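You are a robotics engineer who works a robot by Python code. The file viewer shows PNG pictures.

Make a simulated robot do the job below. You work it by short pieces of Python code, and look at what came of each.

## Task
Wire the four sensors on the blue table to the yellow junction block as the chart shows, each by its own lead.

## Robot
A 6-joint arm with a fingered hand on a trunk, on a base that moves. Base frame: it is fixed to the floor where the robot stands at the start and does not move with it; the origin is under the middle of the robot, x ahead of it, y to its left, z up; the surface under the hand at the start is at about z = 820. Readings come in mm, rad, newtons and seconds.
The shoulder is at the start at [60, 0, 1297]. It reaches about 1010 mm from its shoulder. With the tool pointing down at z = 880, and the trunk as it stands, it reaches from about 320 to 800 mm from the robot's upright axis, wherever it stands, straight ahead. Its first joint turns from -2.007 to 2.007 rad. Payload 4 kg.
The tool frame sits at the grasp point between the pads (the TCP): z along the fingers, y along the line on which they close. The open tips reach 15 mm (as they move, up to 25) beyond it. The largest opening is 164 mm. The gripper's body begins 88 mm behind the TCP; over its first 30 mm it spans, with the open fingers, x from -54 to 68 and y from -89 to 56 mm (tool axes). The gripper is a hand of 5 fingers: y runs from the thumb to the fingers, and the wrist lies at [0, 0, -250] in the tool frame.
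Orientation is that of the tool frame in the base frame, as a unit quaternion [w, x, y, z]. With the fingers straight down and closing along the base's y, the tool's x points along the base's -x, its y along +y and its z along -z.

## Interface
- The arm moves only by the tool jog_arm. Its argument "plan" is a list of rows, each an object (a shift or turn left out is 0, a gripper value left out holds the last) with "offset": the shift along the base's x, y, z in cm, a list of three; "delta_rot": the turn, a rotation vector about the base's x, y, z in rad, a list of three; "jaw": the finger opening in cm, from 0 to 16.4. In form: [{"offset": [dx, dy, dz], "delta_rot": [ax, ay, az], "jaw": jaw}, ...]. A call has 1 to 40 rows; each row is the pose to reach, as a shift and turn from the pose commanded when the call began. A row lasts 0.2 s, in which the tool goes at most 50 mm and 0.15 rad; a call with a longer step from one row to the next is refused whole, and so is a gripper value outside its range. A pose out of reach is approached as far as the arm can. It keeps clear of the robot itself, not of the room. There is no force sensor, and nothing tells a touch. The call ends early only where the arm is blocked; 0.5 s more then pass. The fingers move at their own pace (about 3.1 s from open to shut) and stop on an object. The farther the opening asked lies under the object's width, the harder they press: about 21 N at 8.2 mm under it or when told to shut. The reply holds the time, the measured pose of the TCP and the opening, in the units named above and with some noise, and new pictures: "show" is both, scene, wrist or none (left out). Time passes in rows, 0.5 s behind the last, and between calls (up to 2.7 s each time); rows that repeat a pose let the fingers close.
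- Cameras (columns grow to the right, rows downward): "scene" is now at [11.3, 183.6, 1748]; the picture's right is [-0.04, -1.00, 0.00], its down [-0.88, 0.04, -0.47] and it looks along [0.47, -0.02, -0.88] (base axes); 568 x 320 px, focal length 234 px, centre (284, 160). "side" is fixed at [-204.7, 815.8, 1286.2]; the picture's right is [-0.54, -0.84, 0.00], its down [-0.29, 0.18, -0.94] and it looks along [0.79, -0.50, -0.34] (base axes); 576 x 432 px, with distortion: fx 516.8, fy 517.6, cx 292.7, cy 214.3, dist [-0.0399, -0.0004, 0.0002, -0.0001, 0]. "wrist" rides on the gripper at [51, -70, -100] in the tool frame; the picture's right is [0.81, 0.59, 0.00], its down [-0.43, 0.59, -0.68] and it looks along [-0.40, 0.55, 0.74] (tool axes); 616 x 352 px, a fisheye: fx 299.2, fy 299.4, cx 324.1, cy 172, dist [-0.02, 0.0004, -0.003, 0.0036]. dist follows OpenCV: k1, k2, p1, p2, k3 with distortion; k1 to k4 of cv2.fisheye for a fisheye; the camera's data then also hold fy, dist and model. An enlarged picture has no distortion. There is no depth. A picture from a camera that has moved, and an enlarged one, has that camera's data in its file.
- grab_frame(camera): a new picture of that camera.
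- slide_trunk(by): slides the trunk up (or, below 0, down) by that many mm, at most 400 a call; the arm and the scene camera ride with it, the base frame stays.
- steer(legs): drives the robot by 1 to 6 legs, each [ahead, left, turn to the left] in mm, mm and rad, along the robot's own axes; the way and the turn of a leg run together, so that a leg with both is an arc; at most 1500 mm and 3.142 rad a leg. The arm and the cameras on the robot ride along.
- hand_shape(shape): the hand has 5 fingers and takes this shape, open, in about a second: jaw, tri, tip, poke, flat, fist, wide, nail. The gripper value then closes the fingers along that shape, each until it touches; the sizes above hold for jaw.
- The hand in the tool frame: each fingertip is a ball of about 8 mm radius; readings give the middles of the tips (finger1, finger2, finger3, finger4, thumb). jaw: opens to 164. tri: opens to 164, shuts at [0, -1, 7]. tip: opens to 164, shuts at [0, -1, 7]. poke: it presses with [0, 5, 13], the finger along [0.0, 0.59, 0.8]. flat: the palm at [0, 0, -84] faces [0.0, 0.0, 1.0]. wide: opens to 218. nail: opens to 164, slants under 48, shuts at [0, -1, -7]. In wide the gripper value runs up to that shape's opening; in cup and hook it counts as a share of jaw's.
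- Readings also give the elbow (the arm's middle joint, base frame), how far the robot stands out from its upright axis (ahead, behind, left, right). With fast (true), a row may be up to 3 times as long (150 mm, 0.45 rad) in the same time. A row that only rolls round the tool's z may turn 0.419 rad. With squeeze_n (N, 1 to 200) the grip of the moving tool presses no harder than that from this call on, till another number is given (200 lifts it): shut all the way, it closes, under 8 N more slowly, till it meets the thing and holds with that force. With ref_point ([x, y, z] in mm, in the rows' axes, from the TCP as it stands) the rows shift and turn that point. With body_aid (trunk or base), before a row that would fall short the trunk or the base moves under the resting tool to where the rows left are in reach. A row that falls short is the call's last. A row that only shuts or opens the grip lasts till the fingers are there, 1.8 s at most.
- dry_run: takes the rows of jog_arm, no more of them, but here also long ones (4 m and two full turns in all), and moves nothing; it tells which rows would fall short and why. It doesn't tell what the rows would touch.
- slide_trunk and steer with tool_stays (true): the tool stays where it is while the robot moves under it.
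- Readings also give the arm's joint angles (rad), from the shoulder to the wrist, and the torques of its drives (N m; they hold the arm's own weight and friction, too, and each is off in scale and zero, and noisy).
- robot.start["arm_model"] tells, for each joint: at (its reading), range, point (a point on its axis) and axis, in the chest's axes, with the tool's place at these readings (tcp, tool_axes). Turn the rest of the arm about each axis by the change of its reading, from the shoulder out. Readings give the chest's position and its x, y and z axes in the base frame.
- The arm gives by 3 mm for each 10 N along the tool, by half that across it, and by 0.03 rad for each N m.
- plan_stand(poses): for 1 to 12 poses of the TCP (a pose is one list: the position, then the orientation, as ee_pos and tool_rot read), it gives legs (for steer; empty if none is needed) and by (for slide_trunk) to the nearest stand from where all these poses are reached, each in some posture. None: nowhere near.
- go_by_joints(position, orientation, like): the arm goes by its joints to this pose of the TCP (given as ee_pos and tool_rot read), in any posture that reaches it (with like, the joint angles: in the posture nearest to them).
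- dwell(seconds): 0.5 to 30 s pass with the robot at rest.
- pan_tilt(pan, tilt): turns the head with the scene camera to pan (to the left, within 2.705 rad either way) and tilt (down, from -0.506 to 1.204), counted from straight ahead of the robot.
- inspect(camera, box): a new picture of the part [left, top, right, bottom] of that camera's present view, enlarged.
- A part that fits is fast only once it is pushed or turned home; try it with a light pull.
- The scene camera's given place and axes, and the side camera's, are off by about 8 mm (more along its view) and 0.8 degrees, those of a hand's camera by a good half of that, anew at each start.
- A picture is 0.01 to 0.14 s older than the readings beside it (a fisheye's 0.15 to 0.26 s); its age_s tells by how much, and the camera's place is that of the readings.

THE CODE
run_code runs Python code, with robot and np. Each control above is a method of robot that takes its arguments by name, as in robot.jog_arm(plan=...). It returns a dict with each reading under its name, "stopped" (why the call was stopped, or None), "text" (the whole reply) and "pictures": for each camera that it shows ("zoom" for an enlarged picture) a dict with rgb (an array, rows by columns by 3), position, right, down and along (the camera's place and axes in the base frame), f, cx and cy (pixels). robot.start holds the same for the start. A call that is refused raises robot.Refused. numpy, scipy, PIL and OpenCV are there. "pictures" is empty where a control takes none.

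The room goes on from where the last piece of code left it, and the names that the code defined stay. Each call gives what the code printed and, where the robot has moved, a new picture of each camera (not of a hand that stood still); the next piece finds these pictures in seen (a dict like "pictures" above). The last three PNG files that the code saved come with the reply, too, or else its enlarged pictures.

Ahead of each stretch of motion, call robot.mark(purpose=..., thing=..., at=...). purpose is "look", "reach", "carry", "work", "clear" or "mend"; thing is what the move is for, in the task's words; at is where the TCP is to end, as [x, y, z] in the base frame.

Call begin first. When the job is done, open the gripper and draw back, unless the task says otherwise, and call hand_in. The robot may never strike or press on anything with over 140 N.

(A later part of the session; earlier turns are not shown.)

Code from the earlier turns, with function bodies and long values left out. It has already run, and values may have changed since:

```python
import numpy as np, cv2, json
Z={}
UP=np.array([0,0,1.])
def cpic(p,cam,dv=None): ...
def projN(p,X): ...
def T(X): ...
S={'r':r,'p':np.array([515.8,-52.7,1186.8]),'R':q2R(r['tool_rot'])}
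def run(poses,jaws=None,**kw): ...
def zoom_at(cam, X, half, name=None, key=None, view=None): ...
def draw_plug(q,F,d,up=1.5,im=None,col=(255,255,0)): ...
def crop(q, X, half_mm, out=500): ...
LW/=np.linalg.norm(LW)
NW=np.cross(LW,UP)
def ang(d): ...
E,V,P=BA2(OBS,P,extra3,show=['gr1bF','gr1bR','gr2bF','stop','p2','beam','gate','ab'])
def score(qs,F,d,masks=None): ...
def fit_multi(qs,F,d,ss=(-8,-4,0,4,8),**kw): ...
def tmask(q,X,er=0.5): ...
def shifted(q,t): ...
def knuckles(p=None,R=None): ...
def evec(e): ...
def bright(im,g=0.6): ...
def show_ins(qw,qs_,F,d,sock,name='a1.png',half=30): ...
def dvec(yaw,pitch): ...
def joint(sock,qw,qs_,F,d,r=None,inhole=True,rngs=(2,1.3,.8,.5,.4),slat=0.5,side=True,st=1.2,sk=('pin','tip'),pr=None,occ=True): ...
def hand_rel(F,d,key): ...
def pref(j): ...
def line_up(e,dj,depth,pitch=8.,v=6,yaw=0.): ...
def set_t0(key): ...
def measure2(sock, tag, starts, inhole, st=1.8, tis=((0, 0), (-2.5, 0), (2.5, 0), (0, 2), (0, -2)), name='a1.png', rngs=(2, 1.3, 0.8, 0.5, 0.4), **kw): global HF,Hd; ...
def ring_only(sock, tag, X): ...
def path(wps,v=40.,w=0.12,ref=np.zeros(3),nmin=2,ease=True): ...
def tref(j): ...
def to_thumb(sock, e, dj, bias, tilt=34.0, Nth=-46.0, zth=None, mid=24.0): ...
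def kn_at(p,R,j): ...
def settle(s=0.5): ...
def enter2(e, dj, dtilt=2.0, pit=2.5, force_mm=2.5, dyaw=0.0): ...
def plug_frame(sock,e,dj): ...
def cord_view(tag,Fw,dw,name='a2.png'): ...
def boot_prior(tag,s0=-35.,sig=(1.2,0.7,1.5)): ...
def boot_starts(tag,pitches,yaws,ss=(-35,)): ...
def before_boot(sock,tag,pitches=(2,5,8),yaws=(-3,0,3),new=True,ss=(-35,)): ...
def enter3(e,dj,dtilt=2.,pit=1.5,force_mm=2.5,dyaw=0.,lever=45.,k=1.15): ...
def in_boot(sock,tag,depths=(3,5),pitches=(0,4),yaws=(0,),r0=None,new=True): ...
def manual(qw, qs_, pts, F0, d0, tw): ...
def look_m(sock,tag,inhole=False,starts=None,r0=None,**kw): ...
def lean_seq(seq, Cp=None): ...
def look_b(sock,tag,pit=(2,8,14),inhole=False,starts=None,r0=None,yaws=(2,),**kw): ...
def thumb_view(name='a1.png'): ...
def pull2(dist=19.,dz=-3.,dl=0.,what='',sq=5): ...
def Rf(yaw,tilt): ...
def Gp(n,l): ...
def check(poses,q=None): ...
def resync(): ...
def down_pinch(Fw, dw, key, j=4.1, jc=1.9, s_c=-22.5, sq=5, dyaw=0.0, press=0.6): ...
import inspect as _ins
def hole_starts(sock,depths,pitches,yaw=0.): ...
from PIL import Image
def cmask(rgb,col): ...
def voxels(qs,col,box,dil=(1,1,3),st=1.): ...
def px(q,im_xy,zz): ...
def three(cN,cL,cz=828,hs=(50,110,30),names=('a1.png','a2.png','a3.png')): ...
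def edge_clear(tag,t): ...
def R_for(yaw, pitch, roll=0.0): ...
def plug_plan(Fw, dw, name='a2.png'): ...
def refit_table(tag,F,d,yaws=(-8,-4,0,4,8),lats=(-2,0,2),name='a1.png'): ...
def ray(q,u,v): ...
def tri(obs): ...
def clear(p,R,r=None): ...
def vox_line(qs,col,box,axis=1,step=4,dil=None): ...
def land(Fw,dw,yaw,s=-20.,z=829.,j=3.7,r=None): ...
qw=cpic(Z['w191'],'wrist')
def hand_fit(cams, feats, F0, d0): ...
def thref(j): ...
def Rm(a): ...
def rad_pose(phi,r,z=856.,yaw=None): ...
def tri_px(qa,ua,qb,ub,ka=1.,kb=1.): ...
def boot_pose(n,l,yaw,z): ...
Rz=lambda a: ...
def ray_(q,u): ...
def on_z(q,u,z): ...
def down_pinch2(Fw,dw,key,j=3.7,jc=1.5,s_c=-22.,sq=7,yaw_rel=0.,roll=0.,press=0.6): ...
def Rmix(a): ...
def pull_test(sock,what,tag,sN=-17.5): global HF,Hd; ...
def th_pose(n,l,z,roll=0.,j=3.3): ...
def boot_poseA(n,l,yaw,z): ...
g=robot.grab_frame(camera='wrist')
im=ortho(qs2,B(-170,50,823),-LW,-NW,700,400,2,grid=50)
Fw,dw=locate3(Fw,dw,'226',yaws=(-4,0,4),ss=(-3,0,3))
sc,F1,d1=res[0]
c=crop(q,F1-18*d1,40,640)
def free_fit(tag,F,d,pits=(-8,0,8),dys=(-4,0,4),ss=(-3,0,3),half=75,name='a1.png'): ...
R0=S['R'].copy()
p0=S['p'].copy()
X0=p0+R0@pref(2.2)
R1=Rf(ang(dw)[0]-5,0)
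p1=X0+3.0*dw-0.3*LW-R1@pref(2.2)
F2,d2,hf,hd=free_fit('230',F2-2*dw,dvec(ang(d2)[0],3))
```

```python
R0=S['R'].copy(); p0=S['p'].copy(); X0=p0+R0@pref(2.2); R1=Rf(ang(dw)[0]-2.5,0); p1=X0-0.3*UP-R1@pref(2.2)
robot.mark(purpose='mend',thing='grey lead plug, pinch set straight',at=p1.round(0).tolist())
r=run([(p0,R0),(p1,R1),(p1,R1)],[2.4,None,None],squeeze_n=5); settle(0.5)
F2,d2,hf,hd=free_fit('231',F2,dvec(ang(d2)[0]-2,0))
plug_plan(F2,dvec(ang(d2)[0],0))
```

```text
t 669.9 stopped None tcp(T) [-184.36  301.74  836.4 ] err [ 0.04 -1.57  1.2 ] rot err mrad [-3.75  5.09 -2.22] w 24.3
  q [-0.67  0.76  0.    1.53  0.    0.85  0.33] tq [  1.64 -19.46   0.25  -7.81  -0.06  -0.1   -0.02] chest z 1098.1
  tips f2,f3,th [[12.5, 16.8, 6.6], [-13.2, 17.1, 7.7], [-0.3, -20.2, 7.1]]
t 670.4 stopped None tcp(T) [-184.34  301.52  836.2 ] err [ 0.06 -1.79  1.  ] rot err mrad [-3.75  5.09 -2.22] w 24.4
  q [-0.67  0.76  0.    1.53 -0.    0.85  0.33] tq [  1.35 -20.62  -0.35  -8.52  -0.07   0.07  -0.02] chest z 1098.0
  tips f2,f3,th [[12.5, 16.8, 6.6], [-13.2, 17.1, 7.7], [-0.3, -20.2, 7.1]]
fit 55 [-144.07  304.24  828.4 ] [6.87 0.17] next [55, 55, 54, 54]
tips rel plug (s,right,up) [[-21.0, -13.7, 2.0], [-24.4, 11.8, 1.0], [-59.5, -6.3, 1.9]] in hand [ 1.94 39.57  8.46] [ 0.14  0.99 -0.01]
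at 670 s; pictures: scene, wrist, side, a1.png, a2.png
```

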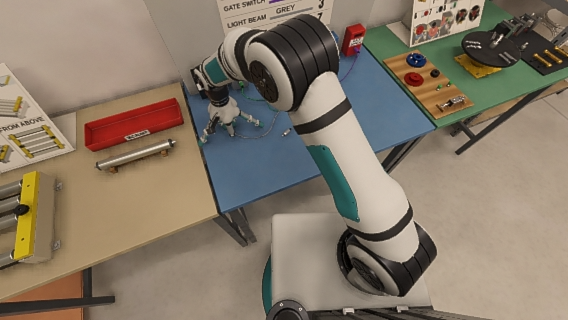

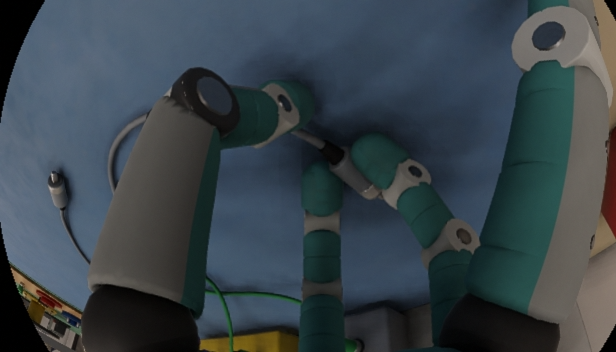

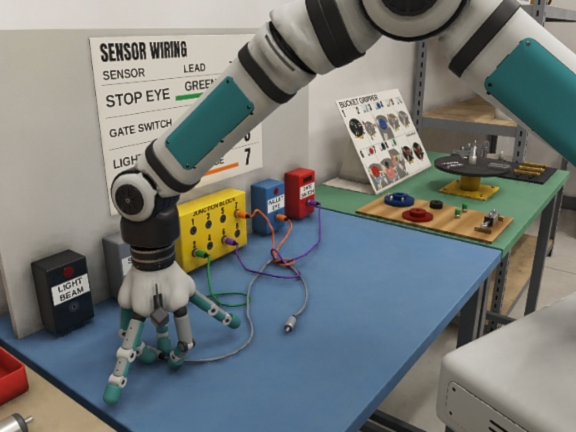

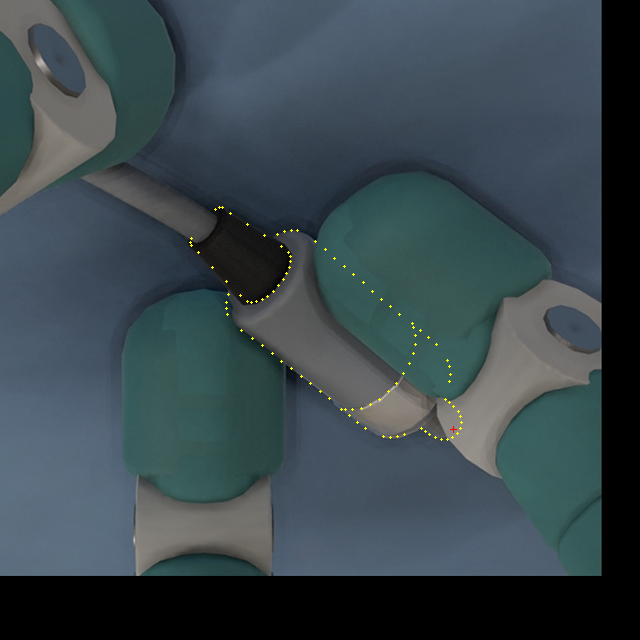

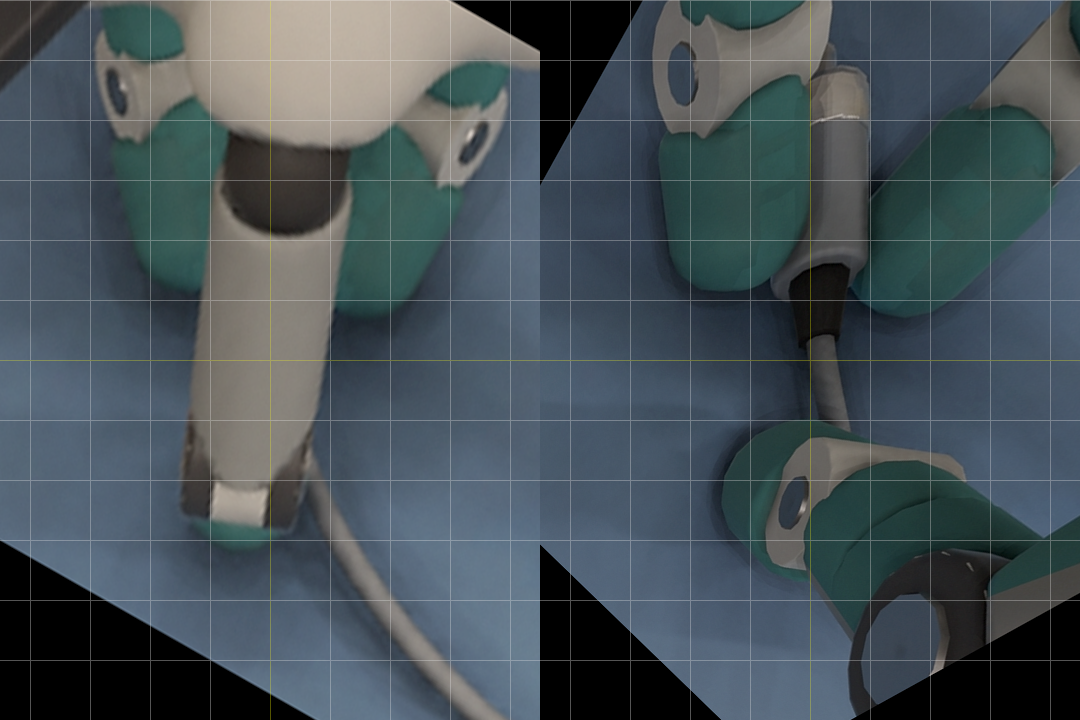

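```python
R0=S['R'].copy(); p0=S['p'].copy()
robot.mark(purpose='reach',thing='grey lead plug, pinch made firm',at=p0.round(0).tolist())
r=run([(p0,R0),(p0,R0),(p0,R0)],[2.05,2.18,None],squeeze_n=5); settle(0.5)
F2,d2,hf,hd=free_fit('232',F2,dvec(ang(d2)[0],0))
```

```text
t 671.5 stopped None tcp(T) [-184.29  301.93  836.4 ] err [ 0.11 -1.38  1.2 ] rot err mrad [-3.75  5.09 -2.22] w 21.5
  q [-0.67  0.76  0.    1.53  0.    0.85  0.33] tq [  2.03 -19.49   0.51  -7.89  -0.06   0.14   0.04] chest z 1098.0
  tips f2,f3,th [[13.7, 16.0, 7.1], [-12.8, 16.3, 6.8], [0.4, -18.9, 7.3]]
t 672.1 stopped None tcp(T) [-184.36  301.74  836.2 ] err [ 0.04 -1.57  1.  ] rot err mrad [-3.75  5.09 -2.22] w 21.8
  q [-0.67  0.76  0.    1.53  0.    0.85  0.33] tq [  1.97 -19.68   0.14  -7.95   0.03   0.1    0.04] chest z 1098.0
  tips f2,f3,th [[13.7, 16.0, 7.1], [-12.8, 16.3, 6.8], [0.4, -18.9, 7.3]]
fit 52 [-144.93  304.32  828.2 ] [6.   0.21] next [52, 52, 51, 51]
tips rel plug (s,right,up) [[-20.9, -14.8, 1.7], [-23.9, 11.5, 2.1], [-57.2, -6.0, 1.9]] in hand [ 1.66 38.62  8.63] [ 0.13  0.99 -0.01]
at 672 s; pictures: scene, wrist, side, a1.png
```

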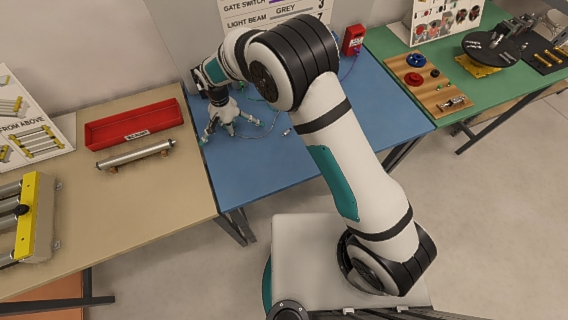

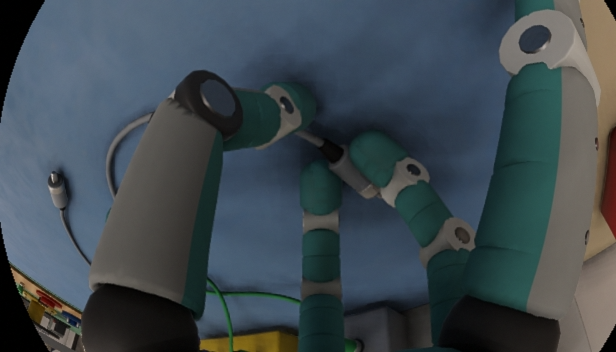

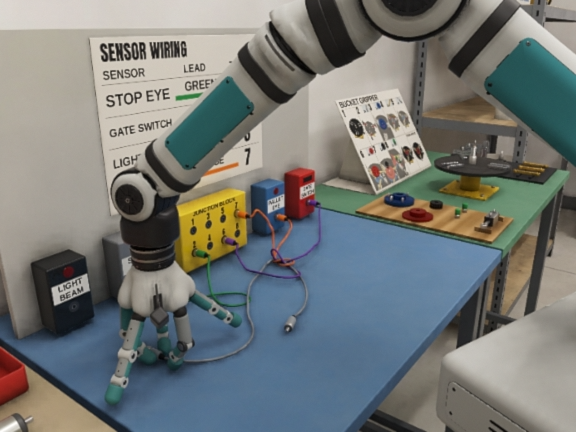

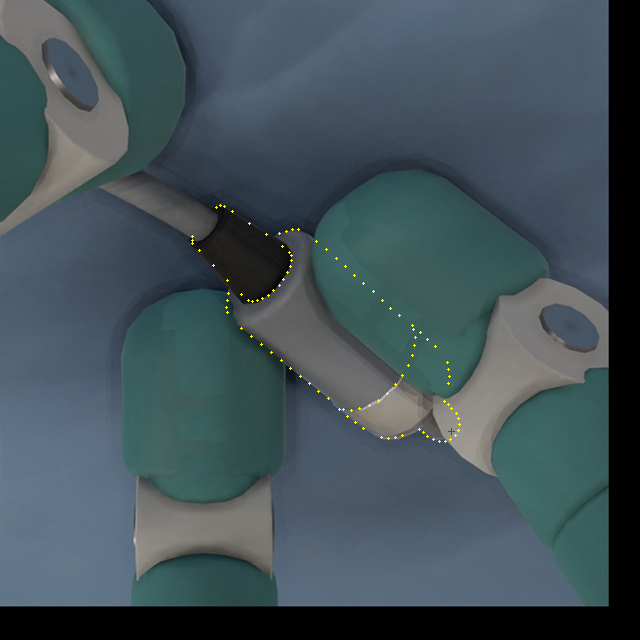

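```python
HF,Hd=hf.copy(),hd/np.linalg.norm(hd); sock='beam'
ref=HF+10*Hd; Rg=R_for(2.5,8); Xg=P[sock]+evec((-8,0,0))-evec((1.0,-0.6,0.))
X0=S['p']+S['R']@ref
wps=[(X0+evec((4,1,10)),S['R'].copy()),(Xg+evec((-50,-6,-8)),R_for(3,6)),(Xg+evec((-14,0,0)),Rg),(Xg,Rg)]
ps=path(wps,v=12,w=0.06,ref=ref); check(ps); print([clear(*q_) for q_ in ps[-3:]],knuckles(*ps[-1]))
robot.mark(purpose='carry',thing='grey lead plug to the light beam socket',at=ps[-1][0].round(0).tolist())
r=run(ps); settle(0.5); S['free']=S['r']
out=look_m(sock,'233',st=1.3)
```

```text
16 rows; q min [-0.68  0.76  0.    1.03 -0.04  0.85  0.33] max [-0.67  0.99  0.    1.53 -0.    0.99  0.42] step [0.   0.02 0.   0.05 0.01 0.02 0.02]
[('beam', 16.5), ('beam', 12.3), ('beam', 11.3)] [-11.19 -19.67 -30.83]
t 675.8 stopped None tcp(T) [-57.62 330.87 869.2 ] err [ 0.67 -1.05  1.34] rot err mrad [-3.6   3.15 -0.48] w 21.6
  q [-0.67  0.99  0.    1.04 -0.04  1.    0.41] tq [  1.97 -23.42   0.44 -10.14  -0.06  -0.27  -0.05] chest z 1098.0
  tips f2,f3,th [[11.8, 15.8, 6.6], [-12.1, 15.3, 7.4], [0.4, -18.9, 7.3]]
t 676.4 stopped None tcp(T) [-57.65 330.77 868.4 ] err [ 0.63 -1.15  0.54] rot err mrad [-3.99  5.95 -0.43] w 22.0
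  q [-0.67  0.99  0.    1.04 -0.04  0.99  0.41] tq [  1.5  -24.11   0.22 -10.16  -0.06  -0.26  -0.04] chest z 1098.0
  tips f2,f3,th [[11.8, 15.8, 6.6], [-12.1, 15.3, 7.4], [0.4, -18.9, 7.3]]
ring [339.86  -3.4    3.95]
score 100.2 tip-socket [-9.15  0.46  0.56] yaw,pitch [0.9  7.05] shift [-0.44  1.02  0.8 ]
score 20.1 tip-socket [-5.65 -7.21  2.12] yaw,pitch [1.21 9.52] shift [ 0.92 -5.59  3.5 ]
score 19.2 tip-socket [-6.17 -7.01  2.1 ] yaw,pitch [0.49 7.45] shift [ 1.74 -5.77  3.07]
in hand [ 1.59 37.7   8.18] [0.1 1.  0. ] tips rel plug [[-20.8, -12.3, 1.6], [-23.6, 11.4, 0.7], [-56.4, -4.4, 0.8]]
knuckles [-10.15 -19.02 -30.47] tilt 7.4 true-cmd [0.81 0.15 0.59]
at 676 s; pictures: scene, wrist, side, a1.png
```

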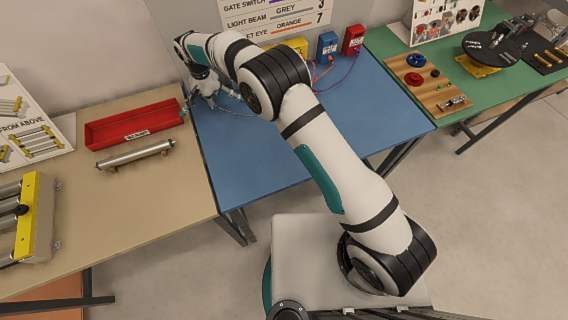

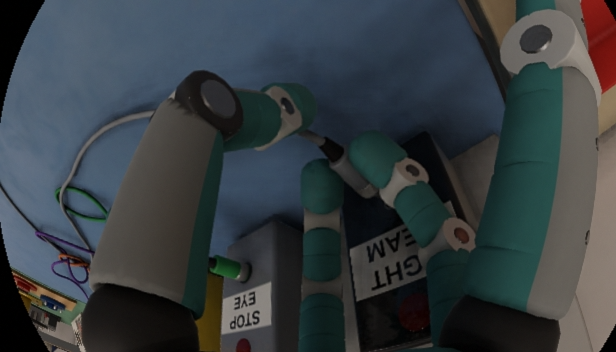

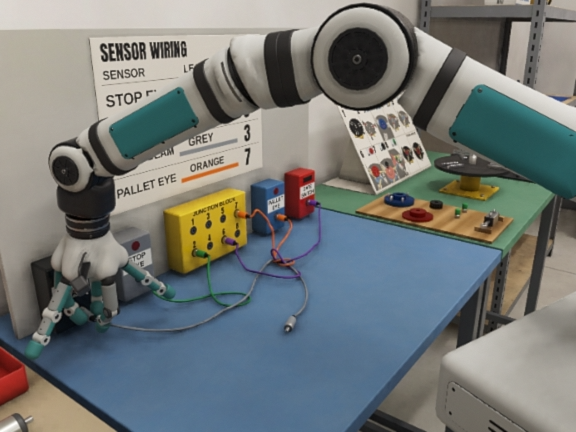

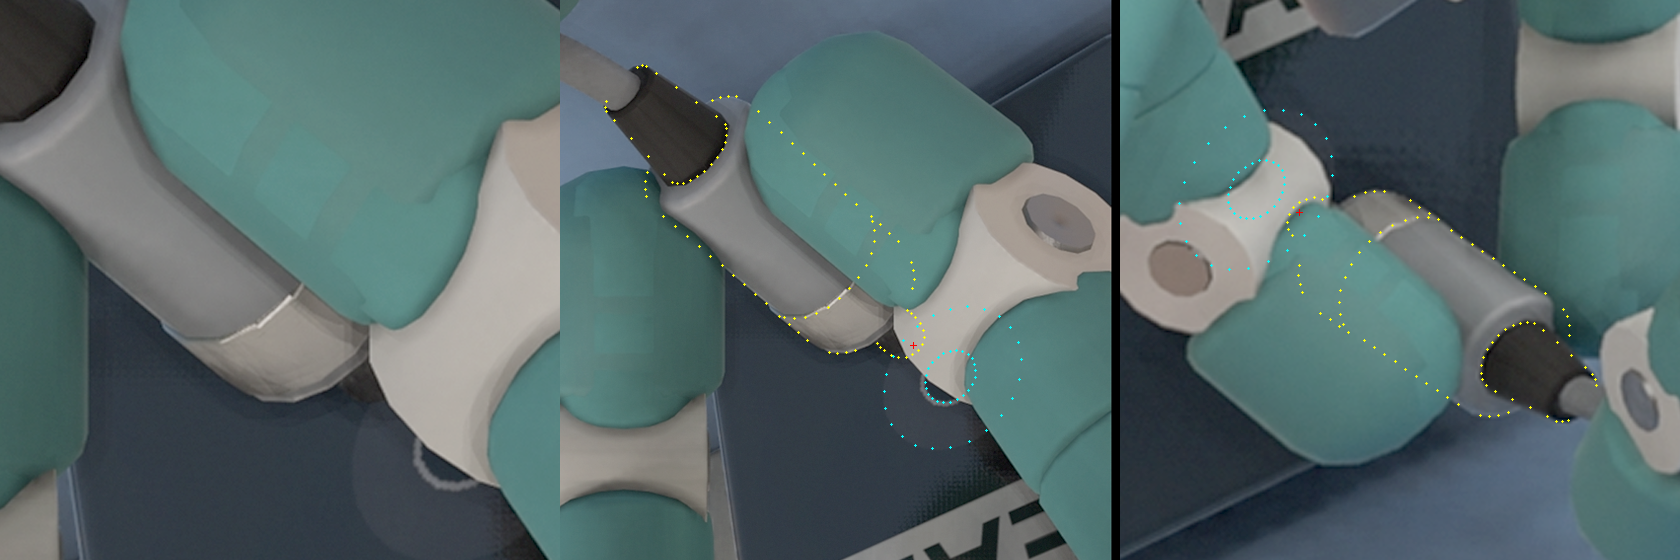

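```python
e,dj,t=out
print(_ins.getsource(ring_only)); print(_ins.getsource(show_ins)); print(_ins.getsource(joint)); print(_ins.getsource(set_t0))
qw=shifted(cpic(Z['w233'],'wrist'),t)
c=crop(qw,P[sock],16,800); g=c['rgb'].astype(float); lo,hi=np.percentile(g,3),np.percentile(g,45); im=(np.clip((g-lo)/(hi-lo+40),0,1)**0.8*255).astype(np.uint8).copy()
for rr in (3.0,8.0):
    for a in np.linspace(0,2*np.pi,60):
        u=projN(c,P[sock]+rr*(np.cos(a)*LW+np.sin(a)*UP)); cv2.circle(im,(int(u[0]),int(u[1])),1,(0,255,255),-1)
Image.fromarray(im).save('a1.png')
```

```text
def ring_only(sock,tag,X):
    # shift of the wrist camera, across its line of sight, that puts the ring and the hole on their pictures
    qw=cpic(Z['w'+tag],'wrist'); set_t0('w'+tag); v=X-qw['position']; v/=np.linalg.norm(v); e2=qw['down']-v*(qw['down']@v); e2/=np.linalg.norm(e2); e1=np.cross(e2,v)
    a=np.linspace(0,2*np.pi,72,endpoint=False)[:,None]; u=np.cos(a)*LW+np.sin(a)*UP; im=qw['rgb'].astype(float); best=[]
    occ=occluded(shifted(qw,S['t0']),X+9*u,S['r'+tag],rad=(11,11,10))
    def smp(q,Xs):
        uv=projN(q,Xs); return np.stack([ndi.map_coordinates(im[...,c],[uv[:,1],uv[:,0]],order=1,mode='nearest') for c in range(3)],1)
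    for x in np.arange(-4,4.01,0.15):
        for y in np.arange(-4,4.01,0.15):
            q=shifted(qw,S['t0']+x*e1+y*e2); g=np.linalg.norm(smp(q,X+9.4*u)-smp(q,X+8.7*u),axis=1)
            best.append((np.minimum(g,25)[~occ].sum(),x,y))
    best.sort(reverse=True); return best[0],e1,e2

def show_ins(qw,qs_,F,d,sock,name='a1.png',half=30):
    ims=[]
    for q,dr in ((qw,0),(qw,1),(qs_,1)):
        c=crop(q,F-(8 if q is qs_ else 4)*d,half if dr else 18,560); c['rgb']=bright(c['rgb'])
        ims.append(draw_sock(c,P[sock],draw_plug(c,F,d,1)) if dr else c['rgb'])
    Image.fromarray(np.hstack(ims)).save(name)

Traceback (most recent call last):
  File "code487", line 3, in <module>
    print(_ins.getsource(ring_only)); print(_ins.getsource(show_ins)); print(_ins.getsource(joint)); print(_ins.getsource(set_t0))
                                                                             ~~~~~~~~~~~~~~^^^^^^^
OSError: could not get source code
at 676 s; pictures: none, as the robot has not moved
```

```python
def sock_view(sock,tag,t,name='a1.png',half=16):
    qw=shifted(cpic(Z['w'+tag],'wrist'),t)
    c=crop(qw,P[sock],half,800); g=c['rgb'].astype(float); lo,hi=np.percentile(g,3),np.percentile(g,45); im=(np.clip((g-lo)/(hi-lo+40),0,1)**0.8*255).astype(np.uint8).copy()
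    for rr in (3.3,9.05):
        for a in np.linspace(0,2*np.pi,60):
            u=projN(c,P[sock]+rr*(np.cos(a)*LW+np.sin(a)*UP)); cv2.circle(im,(int(u[0]),int(u[1])),1,(0,255,255),-1)
    u0=projN(c,P[sock])
    for v,col in ((LW,(255,0,0)),(UP,(0,255,0)),(NW,(255,255,0))):
        u=projN(c,P[sock]+2*v); cv2.line(im,(int(u0[0]),int(u0[1])),(int(u[0]),int(u[1])),col,2); print((u-u0)/2)
    Image.fromarray(im).save(name); return c
c=sock_view(sock,'233',t)
```

```text
[ 21.58 -10.85]
[ 5.85 20.51]
[12.68 10.01]
at 676 s; pictures: a1.png
```

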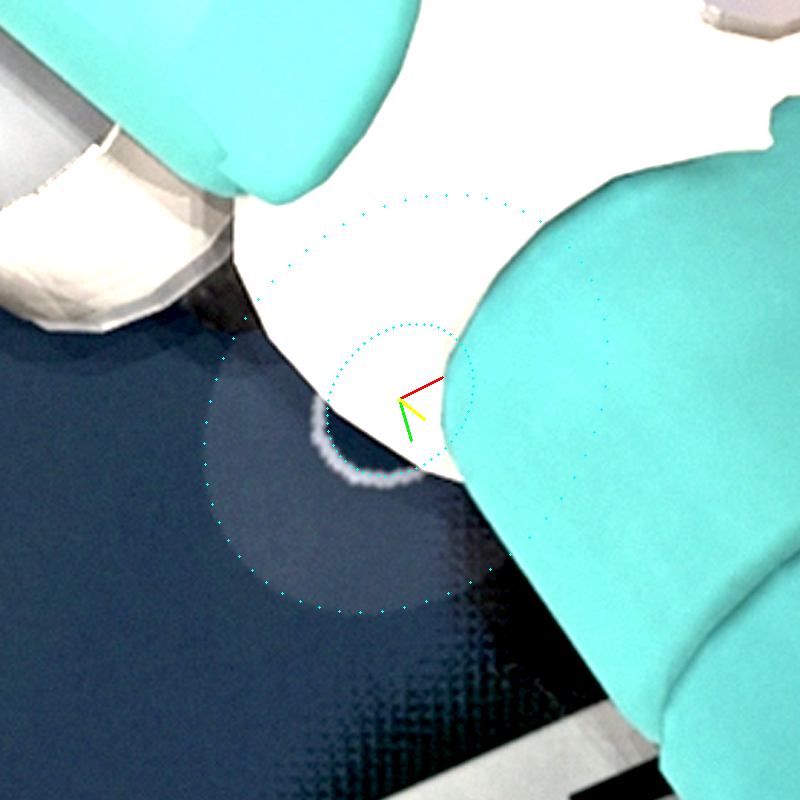

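```python
robot.mark(purpose='carry',thing='grey lead plug to the light beam socket',at=(S['p']+7.6*NW).round(0).tolist())
r=line_up(e,dj,-1.5,pitch=8,v=3,yaw=1.5); settle(0.5)
e,dj,t=look_m(sock,'234',st=1.3,r0=S['free']); print(edge_clear('234',t))
c=sock_view(sock,'234',t,'a2.png')
```

```text
knuckles [ -4.6  -12.69 -23.68]
t 677.7 stopped None tcp(T) [-48.97 329.4  867.  ] err [ 1.7  -1.56  0.51] rot err mrad [-4.22  6.33 -0.86] w 21.5
  q [-0.67  1.    0.    1.01 -0.04  0.99  0.4 ] tq [  1.3  -24.54   0.63 -10.52  -0.14  -0.34  -0.04] chest z 1098.0
  tips f2,f3,th [[11.8, 15.8, 6.6], [-12.1, 15.3, 7.4], [0.4, -18.9, 7.3]]
t 678.2 stopped None tcp(T) [-48.81 329.55 866.6 ] err [ 1.86 -1.4   0.11] rot err mrad [-4.22  6.33 -0.86] w 22.0
  q [-0.67  1.    0.    1.01 -0.04  0.99  0.4 ] tq [  1.67 -24.85   0.52 -10.15  -0.13  -0.3    0.04] chest z 1098.0
  tips f2,f3,th [[11.5, 15.4, 7.7], [-10.9, 16.0, 6.9], [0.4, -18.9, 7.3]]
ring [481.51  -2.95   3.2 ]
score 50.2 tip-socket [-2.36  1.08  0.58] yaw,pitch [2.97 9.04] shift [-0.05  1.6   0.32]
score 50.1 tip-socket [ 0.99 -0.33 -1.31] yaw,pitch [3.83 9.08] shift [0.26 1.43 0.07]
score 46.5 tip-socket [ 0.55 -0.07 -1.04] yaw,pitch [3.89 8.89] shift [ 0.85  1.17 -0.35]
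in hand [ 2.18 35.49  7.08] [ 0.13  0.99 -0.02] tips rel plug [[-18.8, -11.8, -0.2], [-21.0, 10.5, 0.7], [-54.2, -5.1, 1.0]]
knuckles [ -3.18 -11.19 -21.69] tilt 8.4 true-cmd [2.29 0.29 0.41]
force [ 0.07 -0.26  0.49]
('beam', 3.3)
[ 21.39 -11.03]
[ 5.61 20.28]
[12.83 10.16]
at 678 s; pictures: scene, wrist, side, a1.png, a2.png
```

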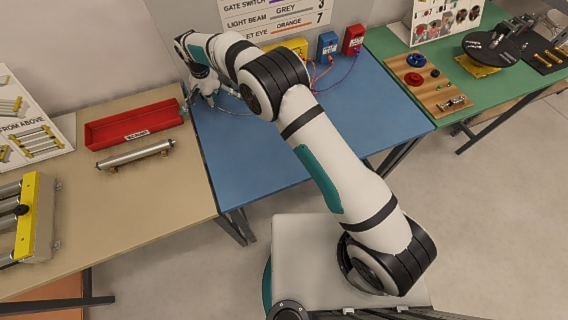

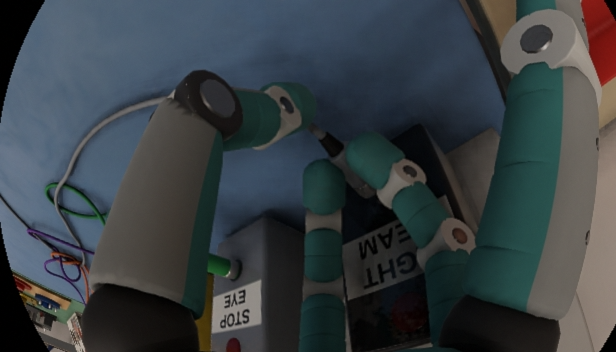

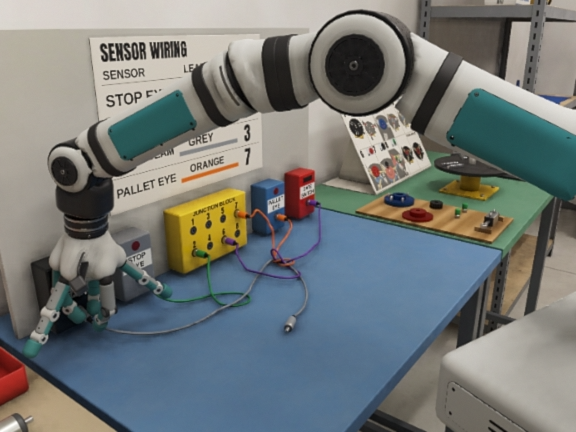

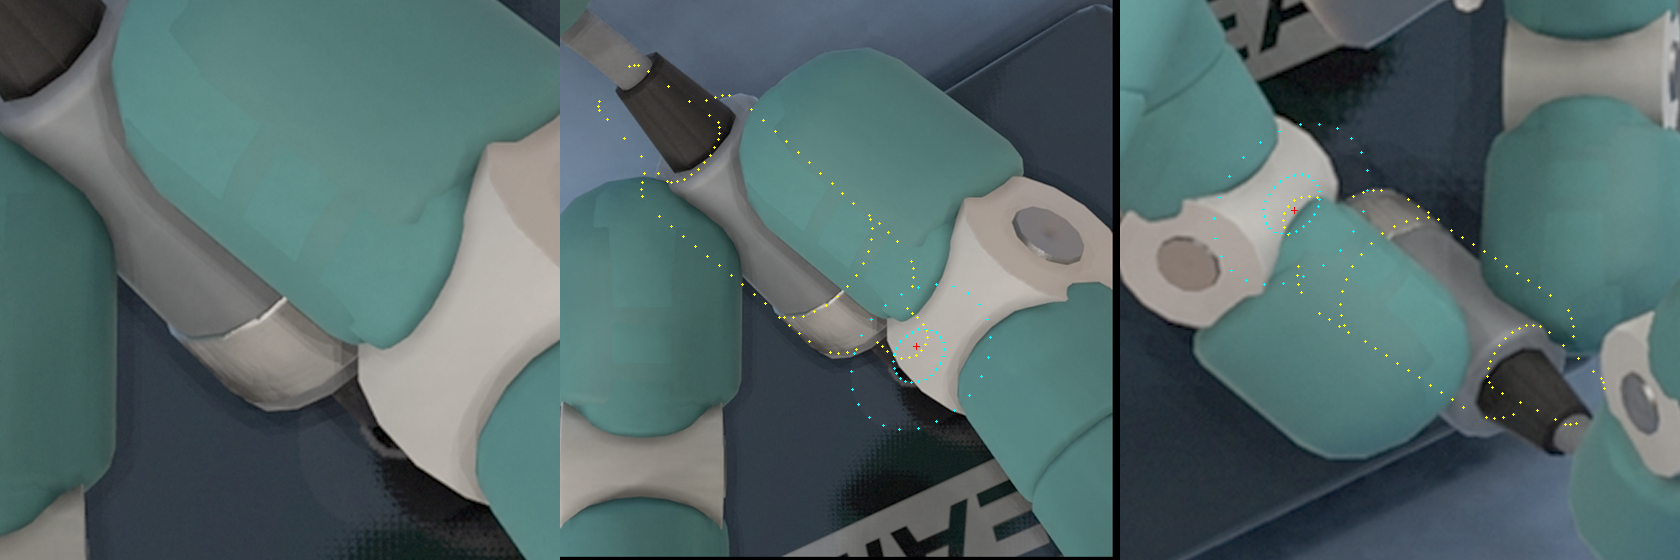

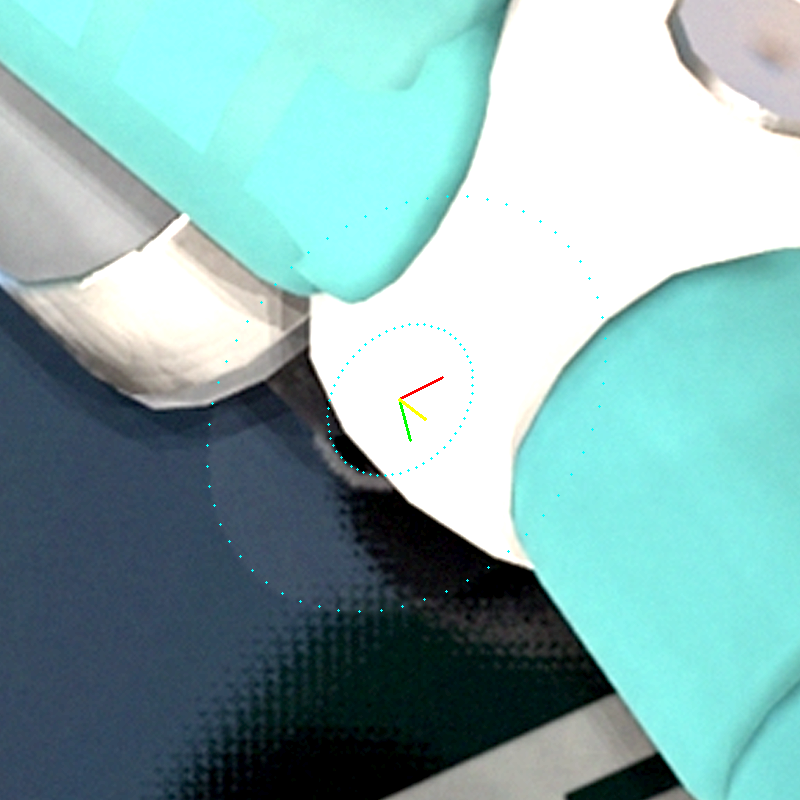

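```python
F0=P[sock]+evec(e)-10*dj
starts=[(F0+evec((0,0,dz)),dvec(y_,p_)) for p_ in (13,18,23) for y_ in (0,4) for dz in (0,-1.5)]
e,dj,t=measure2(sock,'234',starts,False,st=1.3,tis=((0,0),),rngs=(1.6,1,.7,.5,.4)); print(edge_clear('234',t))
```

```text
score 88.8 tip-socket [-0.24 -0.3   1.01] yaw,pitch [ 1.33 15.77] shift [-0.48  1.77  0.47]
score 74.8 tip-socket [-1.21 -0.02  1.48] yaw,pitch [ 0.84 15.55] shift [-0.83  1.71  0.44]
score 46.1 tip-socket [-2.26  1.02  2.93] yaw,pitch [ 4.6  21.01] shift [0.07 1.5  0.08]
in hand [ 1.13 38.24  8.31] [ 0.1   0.99 -0.14] tips rel plug [[-21.4, -12.6, 3.7], [-22.9, 9.8, 4.6], [-56.2, -4.9, 8.9]]
knuckles [ -3.62 -11.63 -22.12] tilt 8.4 true-cmd [1.85 0.46 0.55]
('beam', 3.7)
at 678 s; pictures: a1.png
```

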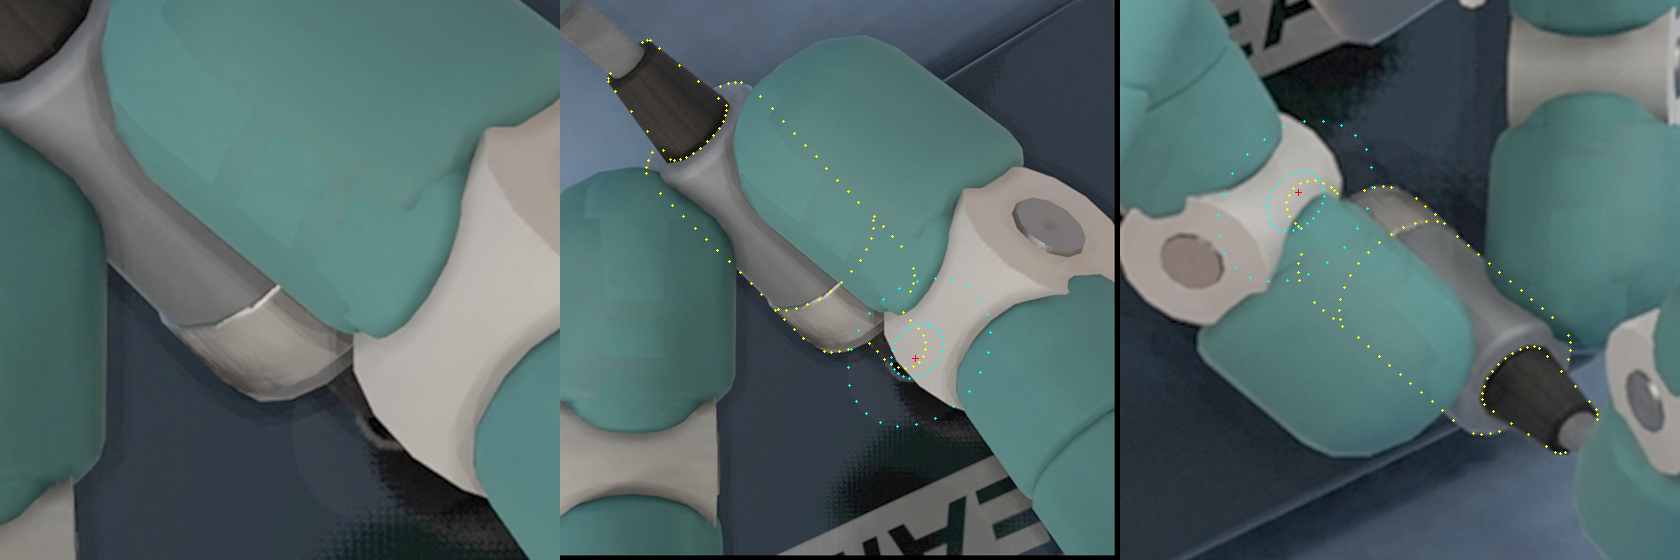

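```python
Cp=HF-22*Hd
ps=lean_seq([(1.3,0.1,-0.6,0,0),(2.5,0.2,0.2,0.3,0),(3.0,0.2,3.2,1.2,0),(3.5,0.2,6.5,2.0,0),(3.9,0.2,8.3,2.5,0)],Cp)
robot.mark(purpose='work',thing='push the grey plug into the light beam socket',at=ps[-1][0].round(0).tolist())
r=run(ps); settle(0.5)
e,dj,t=look_m(sock,'235',True,hole_starts(sock,(2,4),(0,6,12,20),1.5),r0=S['free'],slat=0.4,st=1.3); print(edge_clear('235',t))
```

```text
5 rows; q min [-0.67  0.97  0.    1.   -0.06  0.93  0.4 ] max [-0.67  1.01  0.    1.06 -0.04  0.98  0.41] step [0.   0.02 0.   0.02 0.01 0.02 0.01]
knuckle change [np.float64(1.3), np.float64(2.2), np.float64(1.9), np.float64(1.6), np.float64(1.5)]
t 679.5 stopped None tcp(T) [-46.71 330.57 872.9 ] err [ 0.43 -0.58 -1.1 ] rot err mrad [-6.08 11.7   1.  ] w 21.4
  q [-0.67  0.97  0.    1.05 -0.06  0.94  0.41] tq [  2.63 -27.11  -0.09 -12.63  -0.33  -0.96  -0.03] chest z 1098.0
  tips f2,f3,th [[11.5, 13.9, 5.9], [-10.1, 15.1, 7.5], [0.4, -18.9, 7.3]]
t 680.1 stopped None tcp(T) [-46.62 330.53 873.3 ] err [ 0.53 -0.62 -0.7 ] rot err mrad [-6.08 11.7   1.  ] w 21.2
  q [-0.67  0.97  0.    1.05 -0.06  0.95  0.41] tq [  2.92 -25.81   0.37 -11.9   -0.44  -0.93  -0.04] chest z 1098.0
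  tips f2,f3,th [[11.5, 13.9, 5.9], [-10.2, 15.2, 6.4], [0.4, -18.9, 7.3]]
ring [411.73  -2.05   3.95]
score 82.2 tip-socket [ 2.31 -0.02  0.33] yaw,pitch [0.71 3.16] shift [-0.26  1.34 -0.11]
score 54.9 tip-socket [-0.2   0.17 -0.2 ] yaw,pitch [-2.71 -3.6 ] shift [ 0.91  0.57 -1.77]
score 44.3 tip-socket [ 2.36 -0.02  0.27] yaw,pitch [0.86 3.18] shift [ 0.1  -3.05  1.05]
in hand [ 1.21 36.55 14.73] [0.08 0.99 0.12] tips rel plug [[-22.6, -12.2, 6.1], [-23.1, 9.6, 5.5], [-55.8, -3.9, 0.6]]
knuckles [ -2.29 -10.15 -21.1 ] tilt 10.9 true-cmd [ 0.93  0.37 -0.48]
force [ 2.86 -1.03  1.67]
('beam', 2.4)
at 680 s; pictures: scene, wrist, side, a1.png
```

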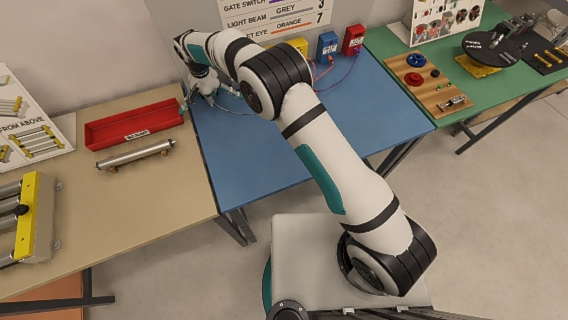

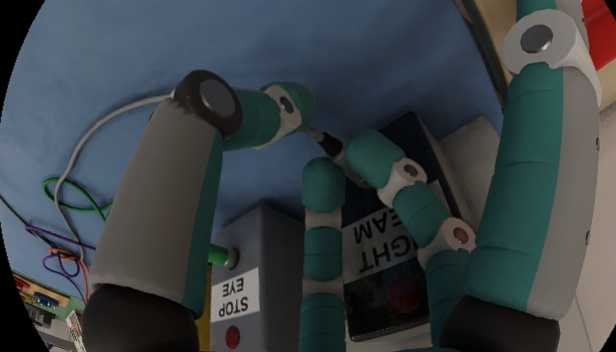

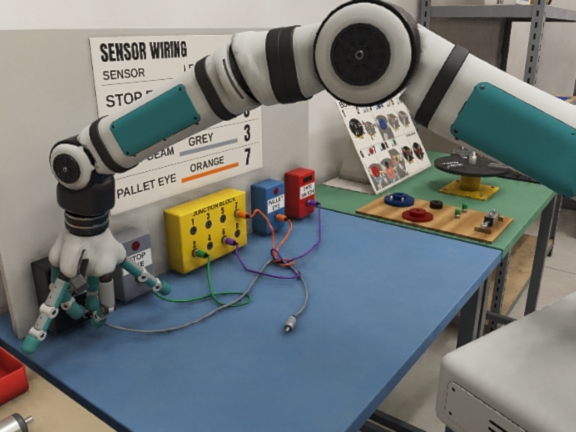

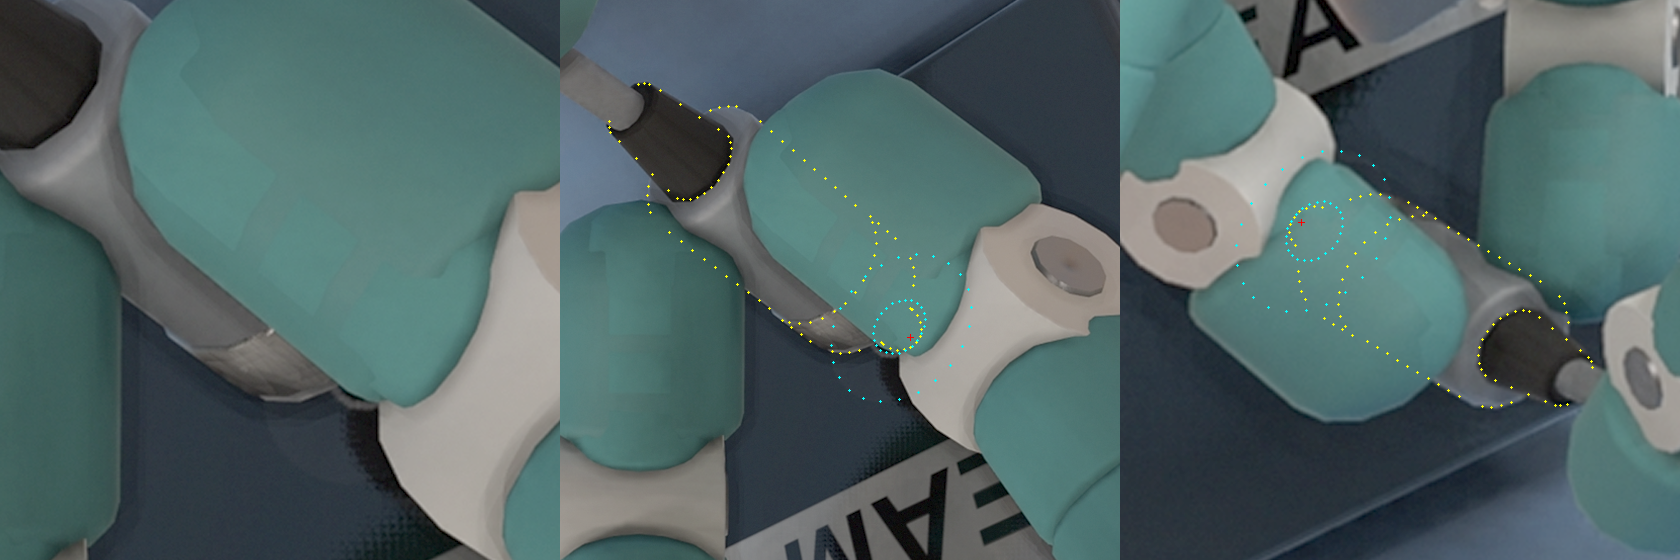

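```python
Cp=HF-22.8*Hd
ps=lean_seq([(1.0,0.1,0.2,1.5,0.8),(2.0,0.2,0.5,3.0,1.6),(2.6,0.3,0.8,4.0,2.2)],Cp)
robot.mark(purpose='work',thing='push the grey plug into the light beam socket',at=ps[-1][0].round(0).tolist())
r=run(ps); settle(0.5)
e,dj,t=look_m(sock,'236',True,hole_starts(sock,(2.5,4.5),(-3,3,9,16),1.5),r0=S['free'],slat=0.4,st=1.3); print(edge_clear('236',t))
```

```text
3 rows; q min [-0.67  0.93  0.    1.09 -0.09  0.81  0.4 ] max [-0.67  0.96  0.    1.15 -0.07  0.88  0.41] step [0.   0.02 0.   0.03 0.01 0.04 0.01]
knuckle change [np.float64(-0.9), np.float64(-1.7), np.float64(-2.4)]
t 681.2 stopped None tcp(T) [-46.16 330.04 873.6 ] err [-0.97 -0.78 -0.07] rot err mrad [-11.39   6.52   1.39] w 21.4
  q [-0.67  0.93  0.    1.15 -0.09  0.83  0.39] tq [  2.52 -25.64  -0.14 -11.8   -0.5   -1.34  -0.02] chest z 1098.0
  tips f2,f3,th [[11.5, 13.9, 5.9], [-11.1, 15.3, 6.7], [0.4, -18.9, 7.3]]
t 681.7 stopped None tcp(T) [-46.2  329.94 873.6 ] err [-1.   -0.87 -0.07] rot err mrad [-11.39   6.52   1.39] w 22.9
  q [-0.67  0.93  0.    1.15 -0.09  0.83  0.39] tq [  2.3  -25.22  -0.06 -11.85  -0.52  -1.38  -0.04] chest z 1098.0
  tips f2,f3,th [[10.9, 15.5, 5.9], [-11.1, 15.3, 6.7], [0.2, -18.9, 5.9]]
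ring [403.32  -4.     1.1 ]
score 82.7 tip-socket [3.48 0.02 0.09] yaw,pitch [1.86 0.91] shift [ 0.71  0.88 -0.13]
score 48.4 tip-socket [ 0.51  0.24 -0.03] yaw,pitch [-1.84 -5.67] shift [ 1.15  0.39 -0.93]
score 47.3 tip-socket [2.36 0.01 0.26] yaw,pitch [0.85 0.17] shift [-1.37 -2.15  1.11]
in hand [ 0.1  34.49 16.95] [0.06 0.97 0.23] tips rel plug [[-20.3, -12.0, 6.6], [-21.7, 9.9, 5.4], [-54.4, -3.6, -1.5]]
knuckles [ -3.64  -8.45 -17.68] tilt 14.9 true-cmd [ 1.11  0.   -0.11]
force [ 4.91 -0.11 -0.11]
('beam', 3.7)
at 682 s; pictures: scene, wrist, side, a1.png
```

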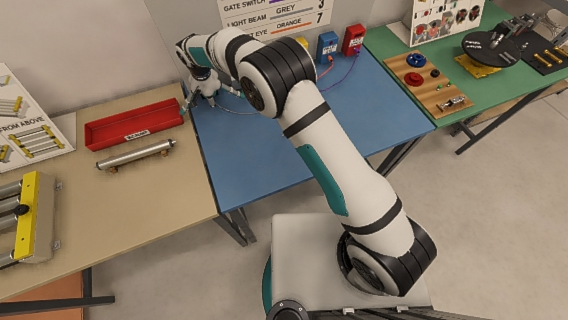

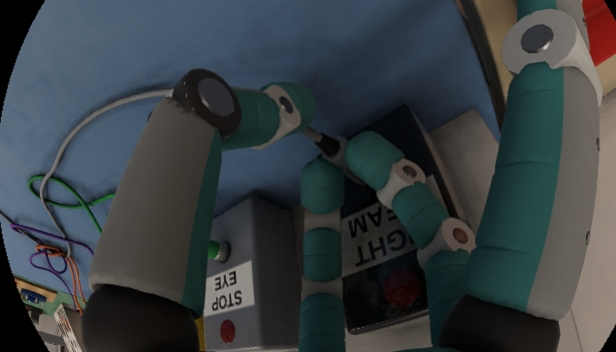

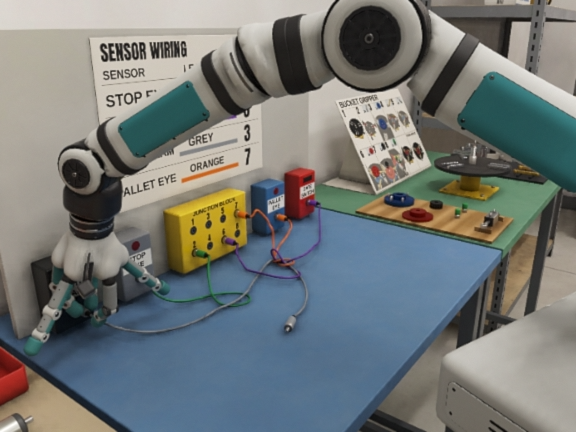

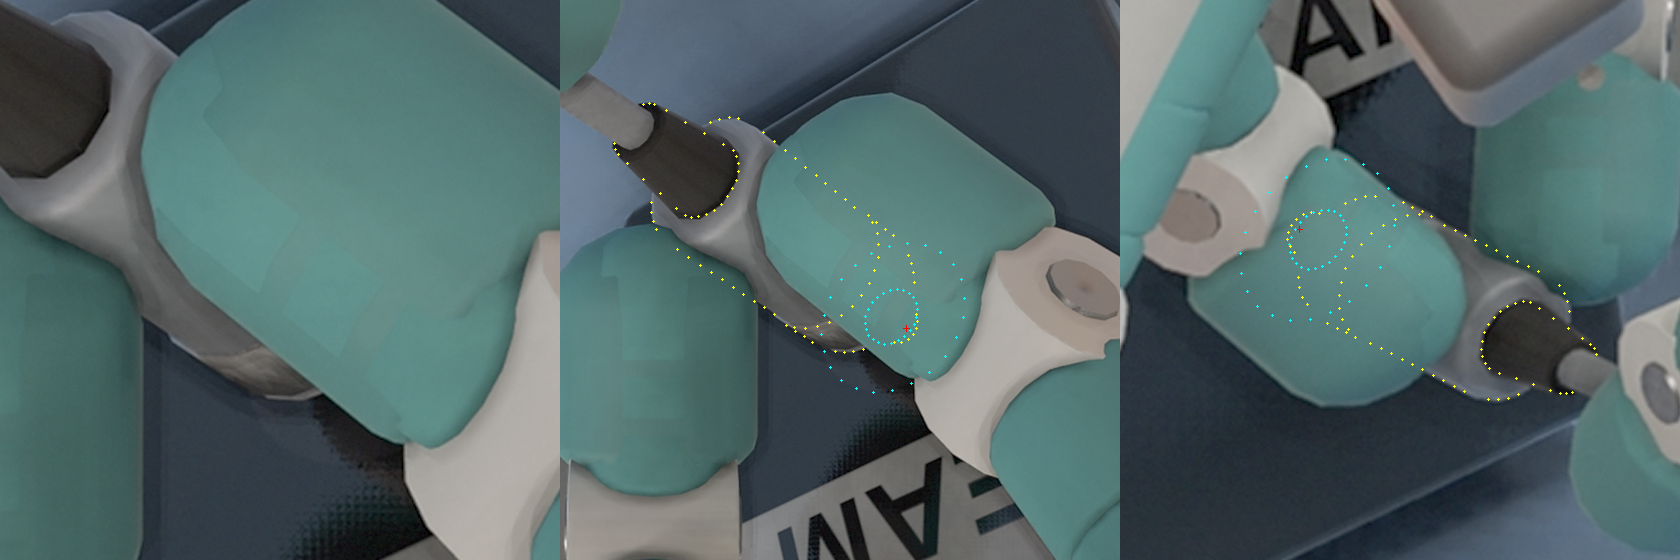

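```python
Cp=HF-21*Hd+np.array([0,0,-6.])
ps=lean_seq([(1.2,0.0,0.1,1.5,0.8),(2.4,0.1,0.3,3.0,1.6),(3.3,0.2,0.5,4.2,2.3)],Cp)
robot.mark(purpose='work',thing='push the grey plug into the light beam socket',at=ps[-1][0].round(0).tolist())
r=run(ps); settle(0.5)
e,dj,t=look_m(sock,'237',True,hole_starts(sock,(3.5,5),(-3,3,9),1.5),r0=S['free'],slat=0.4,st=1.3); print(edge_clear('237',t))
thumb_view('a2.png')
```

```text
3 rows; q min [-0.68  0.89  0.    1.18 -0.11  0.69  0.38] max [-0.67  0.92  0.    1.23 -0.1   0.77  0.39] step [0.   0.01 0.   0.03 0.01 0.04 0.01]
knuckle change [np.float64(-0.6), np.float64(-1.1), np.float64(-1.7)]
t 682.8 stopped None tcp(T) [-42.62 330.62 873.5 ] err [-0.55  0.22  0.45] rot err mrad [-6.6   5.97  0.64] w 20.6
  q [-0.67  0.89  0.    1.23 -0.11  0.7   0.38] tq [  2.71 -25.48   0.52 -12.07  -0.61  -2.04   0.  ] chest z 1098.1
  tips f2,f3,th [[9.6, 14.8, 6.6], [-11.9, 14.8, 6.4], [-0.1, -20.5, 7.2]]
t 683.4 stopped None tcp(T) [-42.53 330.58 873.5 ] err [-0.46  0.18  0.45] rot err mrad [-7.71  4.35  0.35] w 20.6
  q [-0.67  0.89  0.    1.24 -0.11  0.7   0.38] tq [  3.31 -24.73  -0.01 -12.12  -0.45  -2.02   0.08] chest z 1098.0
  tips f2,f3,th [[9.6, 14.8, 6.6], [-11.9, 14.8, 6.4], [-0.1, -20.5, 7.2]]
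ring [358.99   3.35   3.95]
score 87.7 tip-socket [4.46 0.17 0.16] yaw,pitch [1.04 4.64] shift [ 0.48  0.29 -0.68]
score 67.3 tip-socket [2.9  0.07 0.  ] yaw,pitch [1.04 4.75] shift [-1.46  0.36 -0.55]
score 37.2 tip-socket [-1.56  2.79  0.04] yaw,pitch [-0.52 -8.89] shift [-0.9   0.3  -1.25]
in hand [-0.94 31.12 18.4 ] [0.01 0.97 0.24] tips rel plug [[-18.6, -10.5, 7.7], [-18.8, 11.0, 7.5], [-52.8, -1.3, -1.6]]
knuckles [ -5.39  -7.56 -15.04] tilt 19.0 true-cmd [ 1.22  0.15 -0.49]
force [ 8.63  0.14 -2.47]
('beam', 5.5)
at 683 s; pictures: scene, wrist, side, a1.png, a2.png
```

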